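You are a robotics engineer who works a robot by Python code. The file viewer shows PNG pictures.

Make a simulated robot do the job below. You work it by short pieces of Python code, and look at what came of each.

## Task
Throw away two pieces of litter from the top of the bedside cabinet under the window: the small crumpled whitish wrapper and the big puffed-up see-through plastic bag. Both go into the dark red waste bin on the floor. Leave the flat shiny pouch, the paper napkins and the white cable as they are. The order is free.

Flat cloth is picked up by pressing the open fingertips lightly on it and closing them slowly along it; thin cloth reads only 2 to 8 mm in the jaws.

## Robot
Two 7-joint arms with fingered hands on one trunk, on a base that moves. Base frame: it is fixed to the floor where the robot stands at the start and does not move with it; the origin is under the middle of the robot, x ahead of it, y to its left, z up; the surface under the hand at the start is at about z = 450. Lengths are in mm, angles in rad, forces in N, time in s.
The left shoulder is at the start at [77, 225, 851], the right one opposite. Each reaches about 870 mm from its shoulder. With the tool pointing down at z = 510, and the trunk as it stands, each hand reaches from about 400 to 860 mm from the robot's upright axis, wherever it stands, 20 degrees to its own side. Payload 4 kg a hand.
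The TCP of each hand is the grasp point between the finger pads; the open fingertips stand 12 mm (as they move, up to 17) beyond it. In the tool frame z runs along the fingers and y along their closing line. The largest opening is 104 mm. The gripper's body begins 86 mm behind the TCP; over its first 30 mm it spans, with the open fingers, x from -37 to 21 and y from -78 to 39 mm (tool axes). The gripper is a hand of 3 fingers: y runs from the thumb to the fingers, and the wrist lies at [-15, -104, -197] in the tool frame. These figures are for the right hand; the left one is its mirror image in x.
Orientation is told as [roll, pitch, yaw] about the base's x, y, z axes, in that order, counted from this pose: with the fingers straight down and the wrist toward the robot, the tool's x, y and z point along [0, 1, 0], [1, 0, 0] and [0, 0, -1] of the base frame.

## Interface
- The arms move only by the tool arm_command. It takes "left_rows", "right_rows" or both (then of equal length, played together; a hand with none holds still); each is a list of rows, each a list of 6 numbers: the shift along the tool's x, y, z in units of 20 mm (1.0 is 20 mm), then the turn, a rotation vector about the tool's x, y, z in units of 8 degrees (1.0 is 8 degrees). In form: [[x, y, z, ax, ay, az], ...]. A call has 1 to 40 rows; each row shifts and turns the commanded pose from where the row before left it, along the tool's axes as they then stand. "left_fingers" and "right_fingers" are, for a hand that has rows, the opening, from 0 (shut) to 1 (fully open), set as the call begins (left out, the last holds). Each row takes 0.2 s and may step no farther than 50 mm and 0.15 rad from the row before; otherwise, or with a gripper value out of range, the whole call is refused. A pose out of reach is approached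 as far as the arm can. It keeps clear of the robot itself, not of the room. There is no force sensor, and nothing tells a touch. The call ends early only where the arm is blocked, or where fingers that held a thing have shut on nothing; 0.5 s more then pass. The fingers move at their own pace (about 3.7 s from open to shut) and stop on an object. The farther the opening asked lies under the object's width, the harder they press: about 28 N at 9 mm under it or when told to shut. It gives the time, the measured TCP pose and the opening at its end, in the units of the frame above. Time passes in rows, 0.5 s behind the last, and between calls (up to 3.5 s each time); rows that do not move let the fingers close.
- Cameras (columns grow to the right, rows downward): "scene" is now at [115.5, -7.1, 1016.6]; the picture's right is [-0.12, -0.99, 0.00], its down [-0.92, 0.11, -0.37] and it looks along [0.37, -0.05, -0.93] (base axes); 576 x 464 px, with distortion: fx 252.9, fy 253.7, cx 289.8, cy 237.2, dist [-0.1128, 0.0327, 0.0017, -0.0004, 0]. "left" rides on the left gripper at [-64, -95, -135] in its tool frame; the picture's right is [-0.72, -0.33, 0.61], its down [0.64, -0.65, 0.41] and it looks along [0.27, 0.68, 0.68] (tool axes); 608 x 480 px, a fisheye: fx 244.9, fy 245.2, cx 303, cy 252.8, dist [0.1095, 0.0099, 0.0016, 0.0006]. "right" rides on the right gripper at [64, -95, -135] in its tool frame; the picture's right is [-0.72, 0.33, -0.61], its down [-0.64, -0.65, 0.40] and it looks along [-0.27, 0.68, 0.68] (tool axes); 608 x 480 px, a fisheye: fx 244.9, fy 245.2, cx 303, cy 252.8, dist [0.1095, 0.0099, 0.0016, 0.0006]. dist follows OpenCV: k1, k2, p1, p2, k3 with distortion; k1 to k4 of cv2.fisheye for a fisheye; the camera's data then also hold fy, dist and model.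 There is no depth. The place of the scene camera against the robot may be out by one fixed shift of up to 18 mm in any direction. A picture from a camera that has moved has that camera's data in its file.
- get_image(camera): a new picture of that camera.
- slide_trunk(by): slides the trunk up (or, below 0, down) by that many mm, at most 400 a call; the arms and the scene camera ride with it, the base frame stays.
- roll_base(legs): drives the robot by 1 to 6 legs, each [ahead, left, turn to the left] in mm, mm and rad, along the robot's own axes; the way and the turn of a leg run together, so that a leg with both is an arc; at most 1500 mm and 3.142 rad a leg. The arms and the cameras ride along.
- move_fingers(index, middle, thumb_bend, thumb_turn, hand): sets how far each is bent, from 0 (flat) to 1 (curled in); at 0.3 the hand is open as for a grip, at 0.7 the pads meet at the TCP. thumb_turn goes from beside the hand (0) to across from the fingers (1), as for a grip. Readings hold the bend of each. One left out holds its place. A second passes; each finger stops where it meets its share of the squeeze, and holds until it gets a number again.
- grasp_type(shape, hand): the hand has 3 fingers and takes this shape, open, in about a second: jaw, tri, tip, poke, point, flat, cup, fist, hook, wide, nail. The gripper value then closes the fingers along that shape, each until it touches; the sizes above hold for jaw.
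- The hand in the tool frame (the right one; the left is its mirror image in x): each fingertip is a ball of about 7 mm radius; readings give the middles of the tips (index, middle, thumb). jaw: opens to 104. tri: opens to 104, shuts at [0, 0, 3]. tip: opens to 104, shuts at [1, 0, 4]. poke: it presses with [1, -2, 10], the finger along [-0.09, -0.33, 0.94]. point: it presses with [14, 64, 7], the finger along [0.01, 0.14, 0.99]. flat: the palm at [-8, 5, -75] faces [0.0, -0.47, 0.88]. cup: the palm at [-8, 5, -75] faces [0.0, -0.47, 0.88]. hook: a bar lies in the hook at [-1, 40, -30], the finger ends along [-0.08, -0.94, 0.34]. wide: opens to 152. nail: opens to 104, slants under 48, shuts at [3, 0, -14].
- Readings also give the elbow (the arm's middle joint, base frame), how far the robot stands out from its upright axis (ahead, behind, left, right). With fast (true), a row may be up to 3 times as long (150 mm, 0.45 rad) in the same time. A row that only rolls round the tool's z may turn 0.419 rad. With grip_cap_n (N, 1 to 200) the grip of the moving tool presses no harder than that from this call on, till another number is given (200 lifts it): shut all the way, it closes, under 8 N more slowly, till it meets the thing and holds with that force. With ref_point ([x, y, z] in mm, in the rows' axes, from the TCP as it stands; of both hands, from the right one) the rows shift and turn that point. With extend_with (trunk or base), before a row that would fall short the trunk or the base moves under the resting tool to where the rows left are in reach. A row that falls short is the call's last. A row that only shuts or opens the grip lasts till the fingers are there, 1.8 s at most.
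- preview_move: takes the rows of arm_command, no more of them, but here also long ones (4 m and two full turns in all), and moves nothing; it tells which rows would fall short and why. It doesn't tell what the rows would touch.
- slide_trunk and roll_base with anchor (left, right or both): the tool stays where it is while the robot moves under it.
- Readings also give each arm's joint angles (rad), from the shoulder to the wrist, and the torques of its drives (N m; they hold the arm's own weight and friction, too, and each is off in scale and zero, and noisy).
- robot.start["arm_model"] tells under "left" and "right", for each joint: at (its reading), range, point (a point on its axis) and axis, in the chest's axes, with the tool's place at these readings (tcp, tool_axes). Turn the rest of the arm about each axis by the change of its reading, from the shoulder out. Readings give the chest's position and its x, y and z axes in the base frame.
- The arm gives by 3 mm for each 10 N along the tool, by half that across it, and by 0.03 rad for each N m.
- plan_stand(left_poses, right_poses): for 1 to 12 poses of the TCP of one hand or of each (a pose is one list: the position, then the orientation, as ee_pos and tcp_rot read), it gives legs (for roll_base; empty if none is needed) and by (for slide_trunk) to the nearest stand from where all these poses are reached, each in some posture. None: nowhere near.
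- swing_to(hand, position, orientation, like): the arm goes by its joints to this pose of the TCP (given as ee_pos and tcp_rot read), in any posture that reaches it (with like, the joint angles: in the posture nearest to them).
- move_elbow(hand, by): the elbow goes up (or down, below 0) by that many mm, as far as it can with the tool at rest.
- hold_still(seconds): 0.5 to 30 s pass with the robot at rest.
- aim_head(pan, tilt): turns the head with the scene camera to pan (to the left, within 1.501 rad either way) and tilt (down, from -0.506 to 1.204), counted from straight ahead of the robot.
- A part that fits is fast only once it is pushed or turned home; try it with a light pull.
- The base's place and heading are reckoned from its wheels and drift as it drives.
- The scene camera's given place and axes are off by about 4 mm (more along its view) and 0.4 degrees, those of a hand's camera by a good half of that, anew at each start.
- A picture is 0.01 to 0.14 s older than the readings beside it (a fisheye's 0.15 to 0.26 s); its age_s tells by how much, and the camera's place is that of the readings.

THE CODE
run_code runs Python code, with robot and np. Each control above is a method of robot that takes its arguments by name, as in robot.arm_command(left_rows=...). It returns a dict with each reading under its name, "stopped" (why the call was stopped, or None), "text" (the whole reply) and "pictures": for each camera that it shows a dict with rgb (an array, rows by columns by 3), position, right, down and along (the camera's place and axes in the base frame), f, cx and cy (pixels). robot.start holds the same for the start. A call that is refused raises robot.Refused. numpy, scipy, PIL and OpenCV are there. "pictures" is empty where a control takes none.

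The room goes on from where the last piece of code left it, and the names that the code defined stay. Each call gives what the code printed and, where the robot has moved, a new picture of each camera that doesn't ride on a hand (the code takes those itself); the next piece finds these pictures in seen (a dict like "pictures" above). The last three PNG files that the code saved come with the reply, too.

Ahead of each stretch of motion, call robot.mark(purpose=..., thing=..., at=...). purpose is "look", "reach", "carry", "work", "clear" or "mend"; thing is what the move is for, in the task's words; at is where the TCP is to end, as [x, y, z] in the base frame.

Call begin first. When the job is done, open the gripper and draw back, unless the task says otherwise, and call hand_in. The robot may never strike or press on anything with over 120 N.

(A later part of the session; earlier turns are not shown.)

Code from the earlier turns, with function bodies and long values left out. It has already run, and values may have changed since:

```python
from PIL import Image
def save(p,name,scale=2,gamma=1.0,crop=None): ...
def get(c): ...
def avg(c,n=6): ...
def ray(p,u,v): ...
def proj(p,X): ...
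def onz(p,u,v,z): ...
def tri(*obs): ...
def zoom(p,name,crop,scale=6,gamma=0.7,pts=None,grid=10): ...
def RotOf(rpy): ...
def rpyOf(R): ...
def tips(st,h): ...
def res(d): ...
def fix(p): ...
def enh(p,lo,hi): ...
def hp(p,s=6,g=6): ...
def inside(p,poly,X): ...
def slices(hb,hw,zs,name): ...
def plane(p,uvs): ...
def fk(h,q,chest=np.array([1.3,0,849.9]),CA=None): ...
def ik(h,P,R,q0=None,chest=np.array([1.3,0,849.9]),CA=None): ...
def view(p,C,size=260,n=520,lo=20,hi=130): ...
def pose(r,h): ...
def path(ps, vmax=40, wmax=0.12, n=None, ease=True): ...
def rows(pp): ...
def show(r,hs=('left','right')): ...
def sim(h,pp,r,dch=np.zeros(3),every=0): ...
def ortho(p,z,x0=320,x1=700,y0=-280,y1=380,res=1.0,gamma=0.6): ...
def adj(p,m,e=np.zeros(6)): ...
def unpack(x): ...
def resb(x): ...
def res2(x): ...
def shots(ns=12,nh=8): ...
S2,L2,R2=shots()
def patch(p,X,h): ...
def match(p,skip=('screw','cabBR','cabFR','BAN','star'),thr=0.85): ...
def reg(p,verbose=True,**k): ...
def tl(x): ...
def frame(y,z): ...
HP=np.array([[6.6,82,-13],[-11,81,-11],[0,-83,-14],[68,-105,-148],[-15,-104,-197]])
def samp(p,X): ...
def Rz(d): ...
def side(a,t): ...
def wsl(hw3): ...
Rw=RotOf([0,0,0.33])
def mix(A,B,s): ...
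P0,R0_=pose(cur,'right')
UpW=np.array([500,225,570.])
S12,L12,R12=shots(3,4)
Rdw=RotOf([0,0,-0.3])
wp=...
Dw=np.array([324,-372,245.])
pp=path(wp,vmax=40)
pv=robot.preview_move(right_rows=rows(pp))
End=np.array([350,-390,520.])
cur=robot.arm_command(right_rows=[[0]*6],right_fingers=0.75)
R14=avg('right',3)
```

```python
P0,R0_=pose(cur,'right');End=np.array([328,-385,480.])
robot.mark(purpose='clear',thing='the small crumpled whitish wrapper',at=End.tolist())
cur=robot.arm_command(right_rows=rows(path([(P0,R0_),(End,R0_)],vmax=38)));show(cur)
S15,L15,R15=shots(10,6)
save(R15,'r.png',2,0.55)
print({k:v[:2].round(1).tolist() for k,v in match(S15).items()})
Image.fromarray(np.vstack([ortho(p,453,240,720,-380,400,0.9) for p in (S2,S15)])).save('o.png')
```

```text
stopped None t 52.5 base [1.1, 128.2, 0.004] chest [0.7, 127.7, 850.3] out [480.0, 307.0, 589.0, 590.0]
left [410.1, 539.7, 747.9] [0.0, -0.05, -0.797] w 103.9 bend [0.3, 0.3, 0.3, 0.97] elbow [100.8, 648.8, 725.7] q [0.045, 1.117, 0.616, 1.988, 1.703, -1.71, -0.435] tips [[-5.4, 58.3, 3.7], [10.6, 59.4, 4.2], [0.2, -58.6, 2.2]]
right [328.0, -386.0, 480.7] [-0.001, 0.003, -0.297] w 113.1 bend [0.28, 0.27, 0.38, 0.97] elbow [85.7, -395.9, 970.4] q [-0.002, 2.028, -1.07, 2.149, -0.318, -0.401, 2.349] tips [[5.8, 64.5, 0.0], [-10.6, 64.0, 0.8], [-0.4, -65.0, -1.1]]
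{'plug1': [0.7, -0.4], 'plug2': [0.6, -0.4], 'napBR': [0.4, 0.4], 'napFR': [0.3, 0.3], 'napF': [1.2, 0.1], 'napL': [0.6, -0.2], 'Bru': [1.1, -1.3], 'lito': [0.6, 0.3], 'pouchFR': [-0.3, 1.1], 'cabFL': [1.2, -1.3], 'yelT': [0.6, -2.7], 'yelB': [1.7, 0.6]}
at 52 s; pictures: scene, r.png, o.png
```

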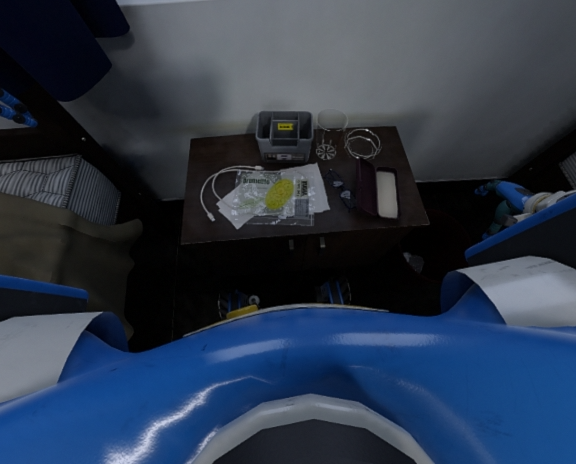

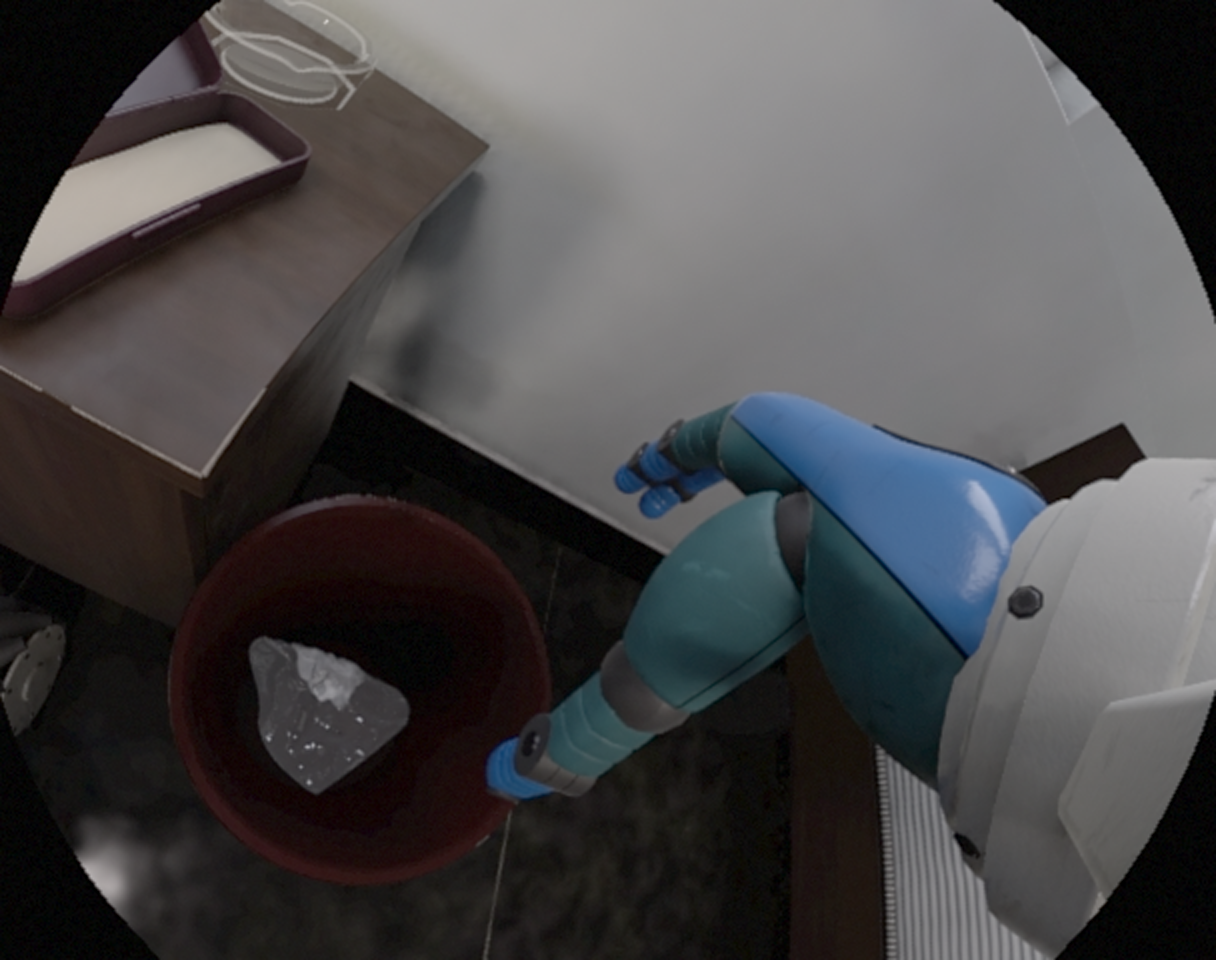

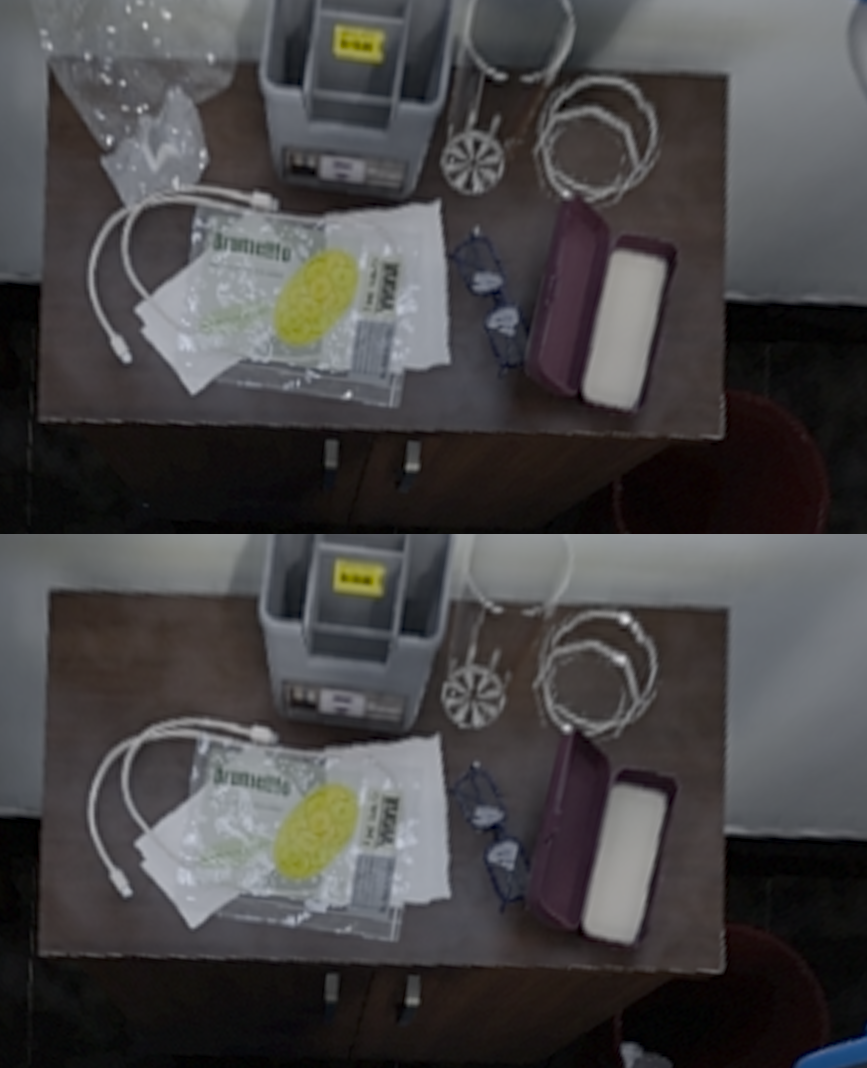

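Request:
hand_in()

```text
Handed in.
```

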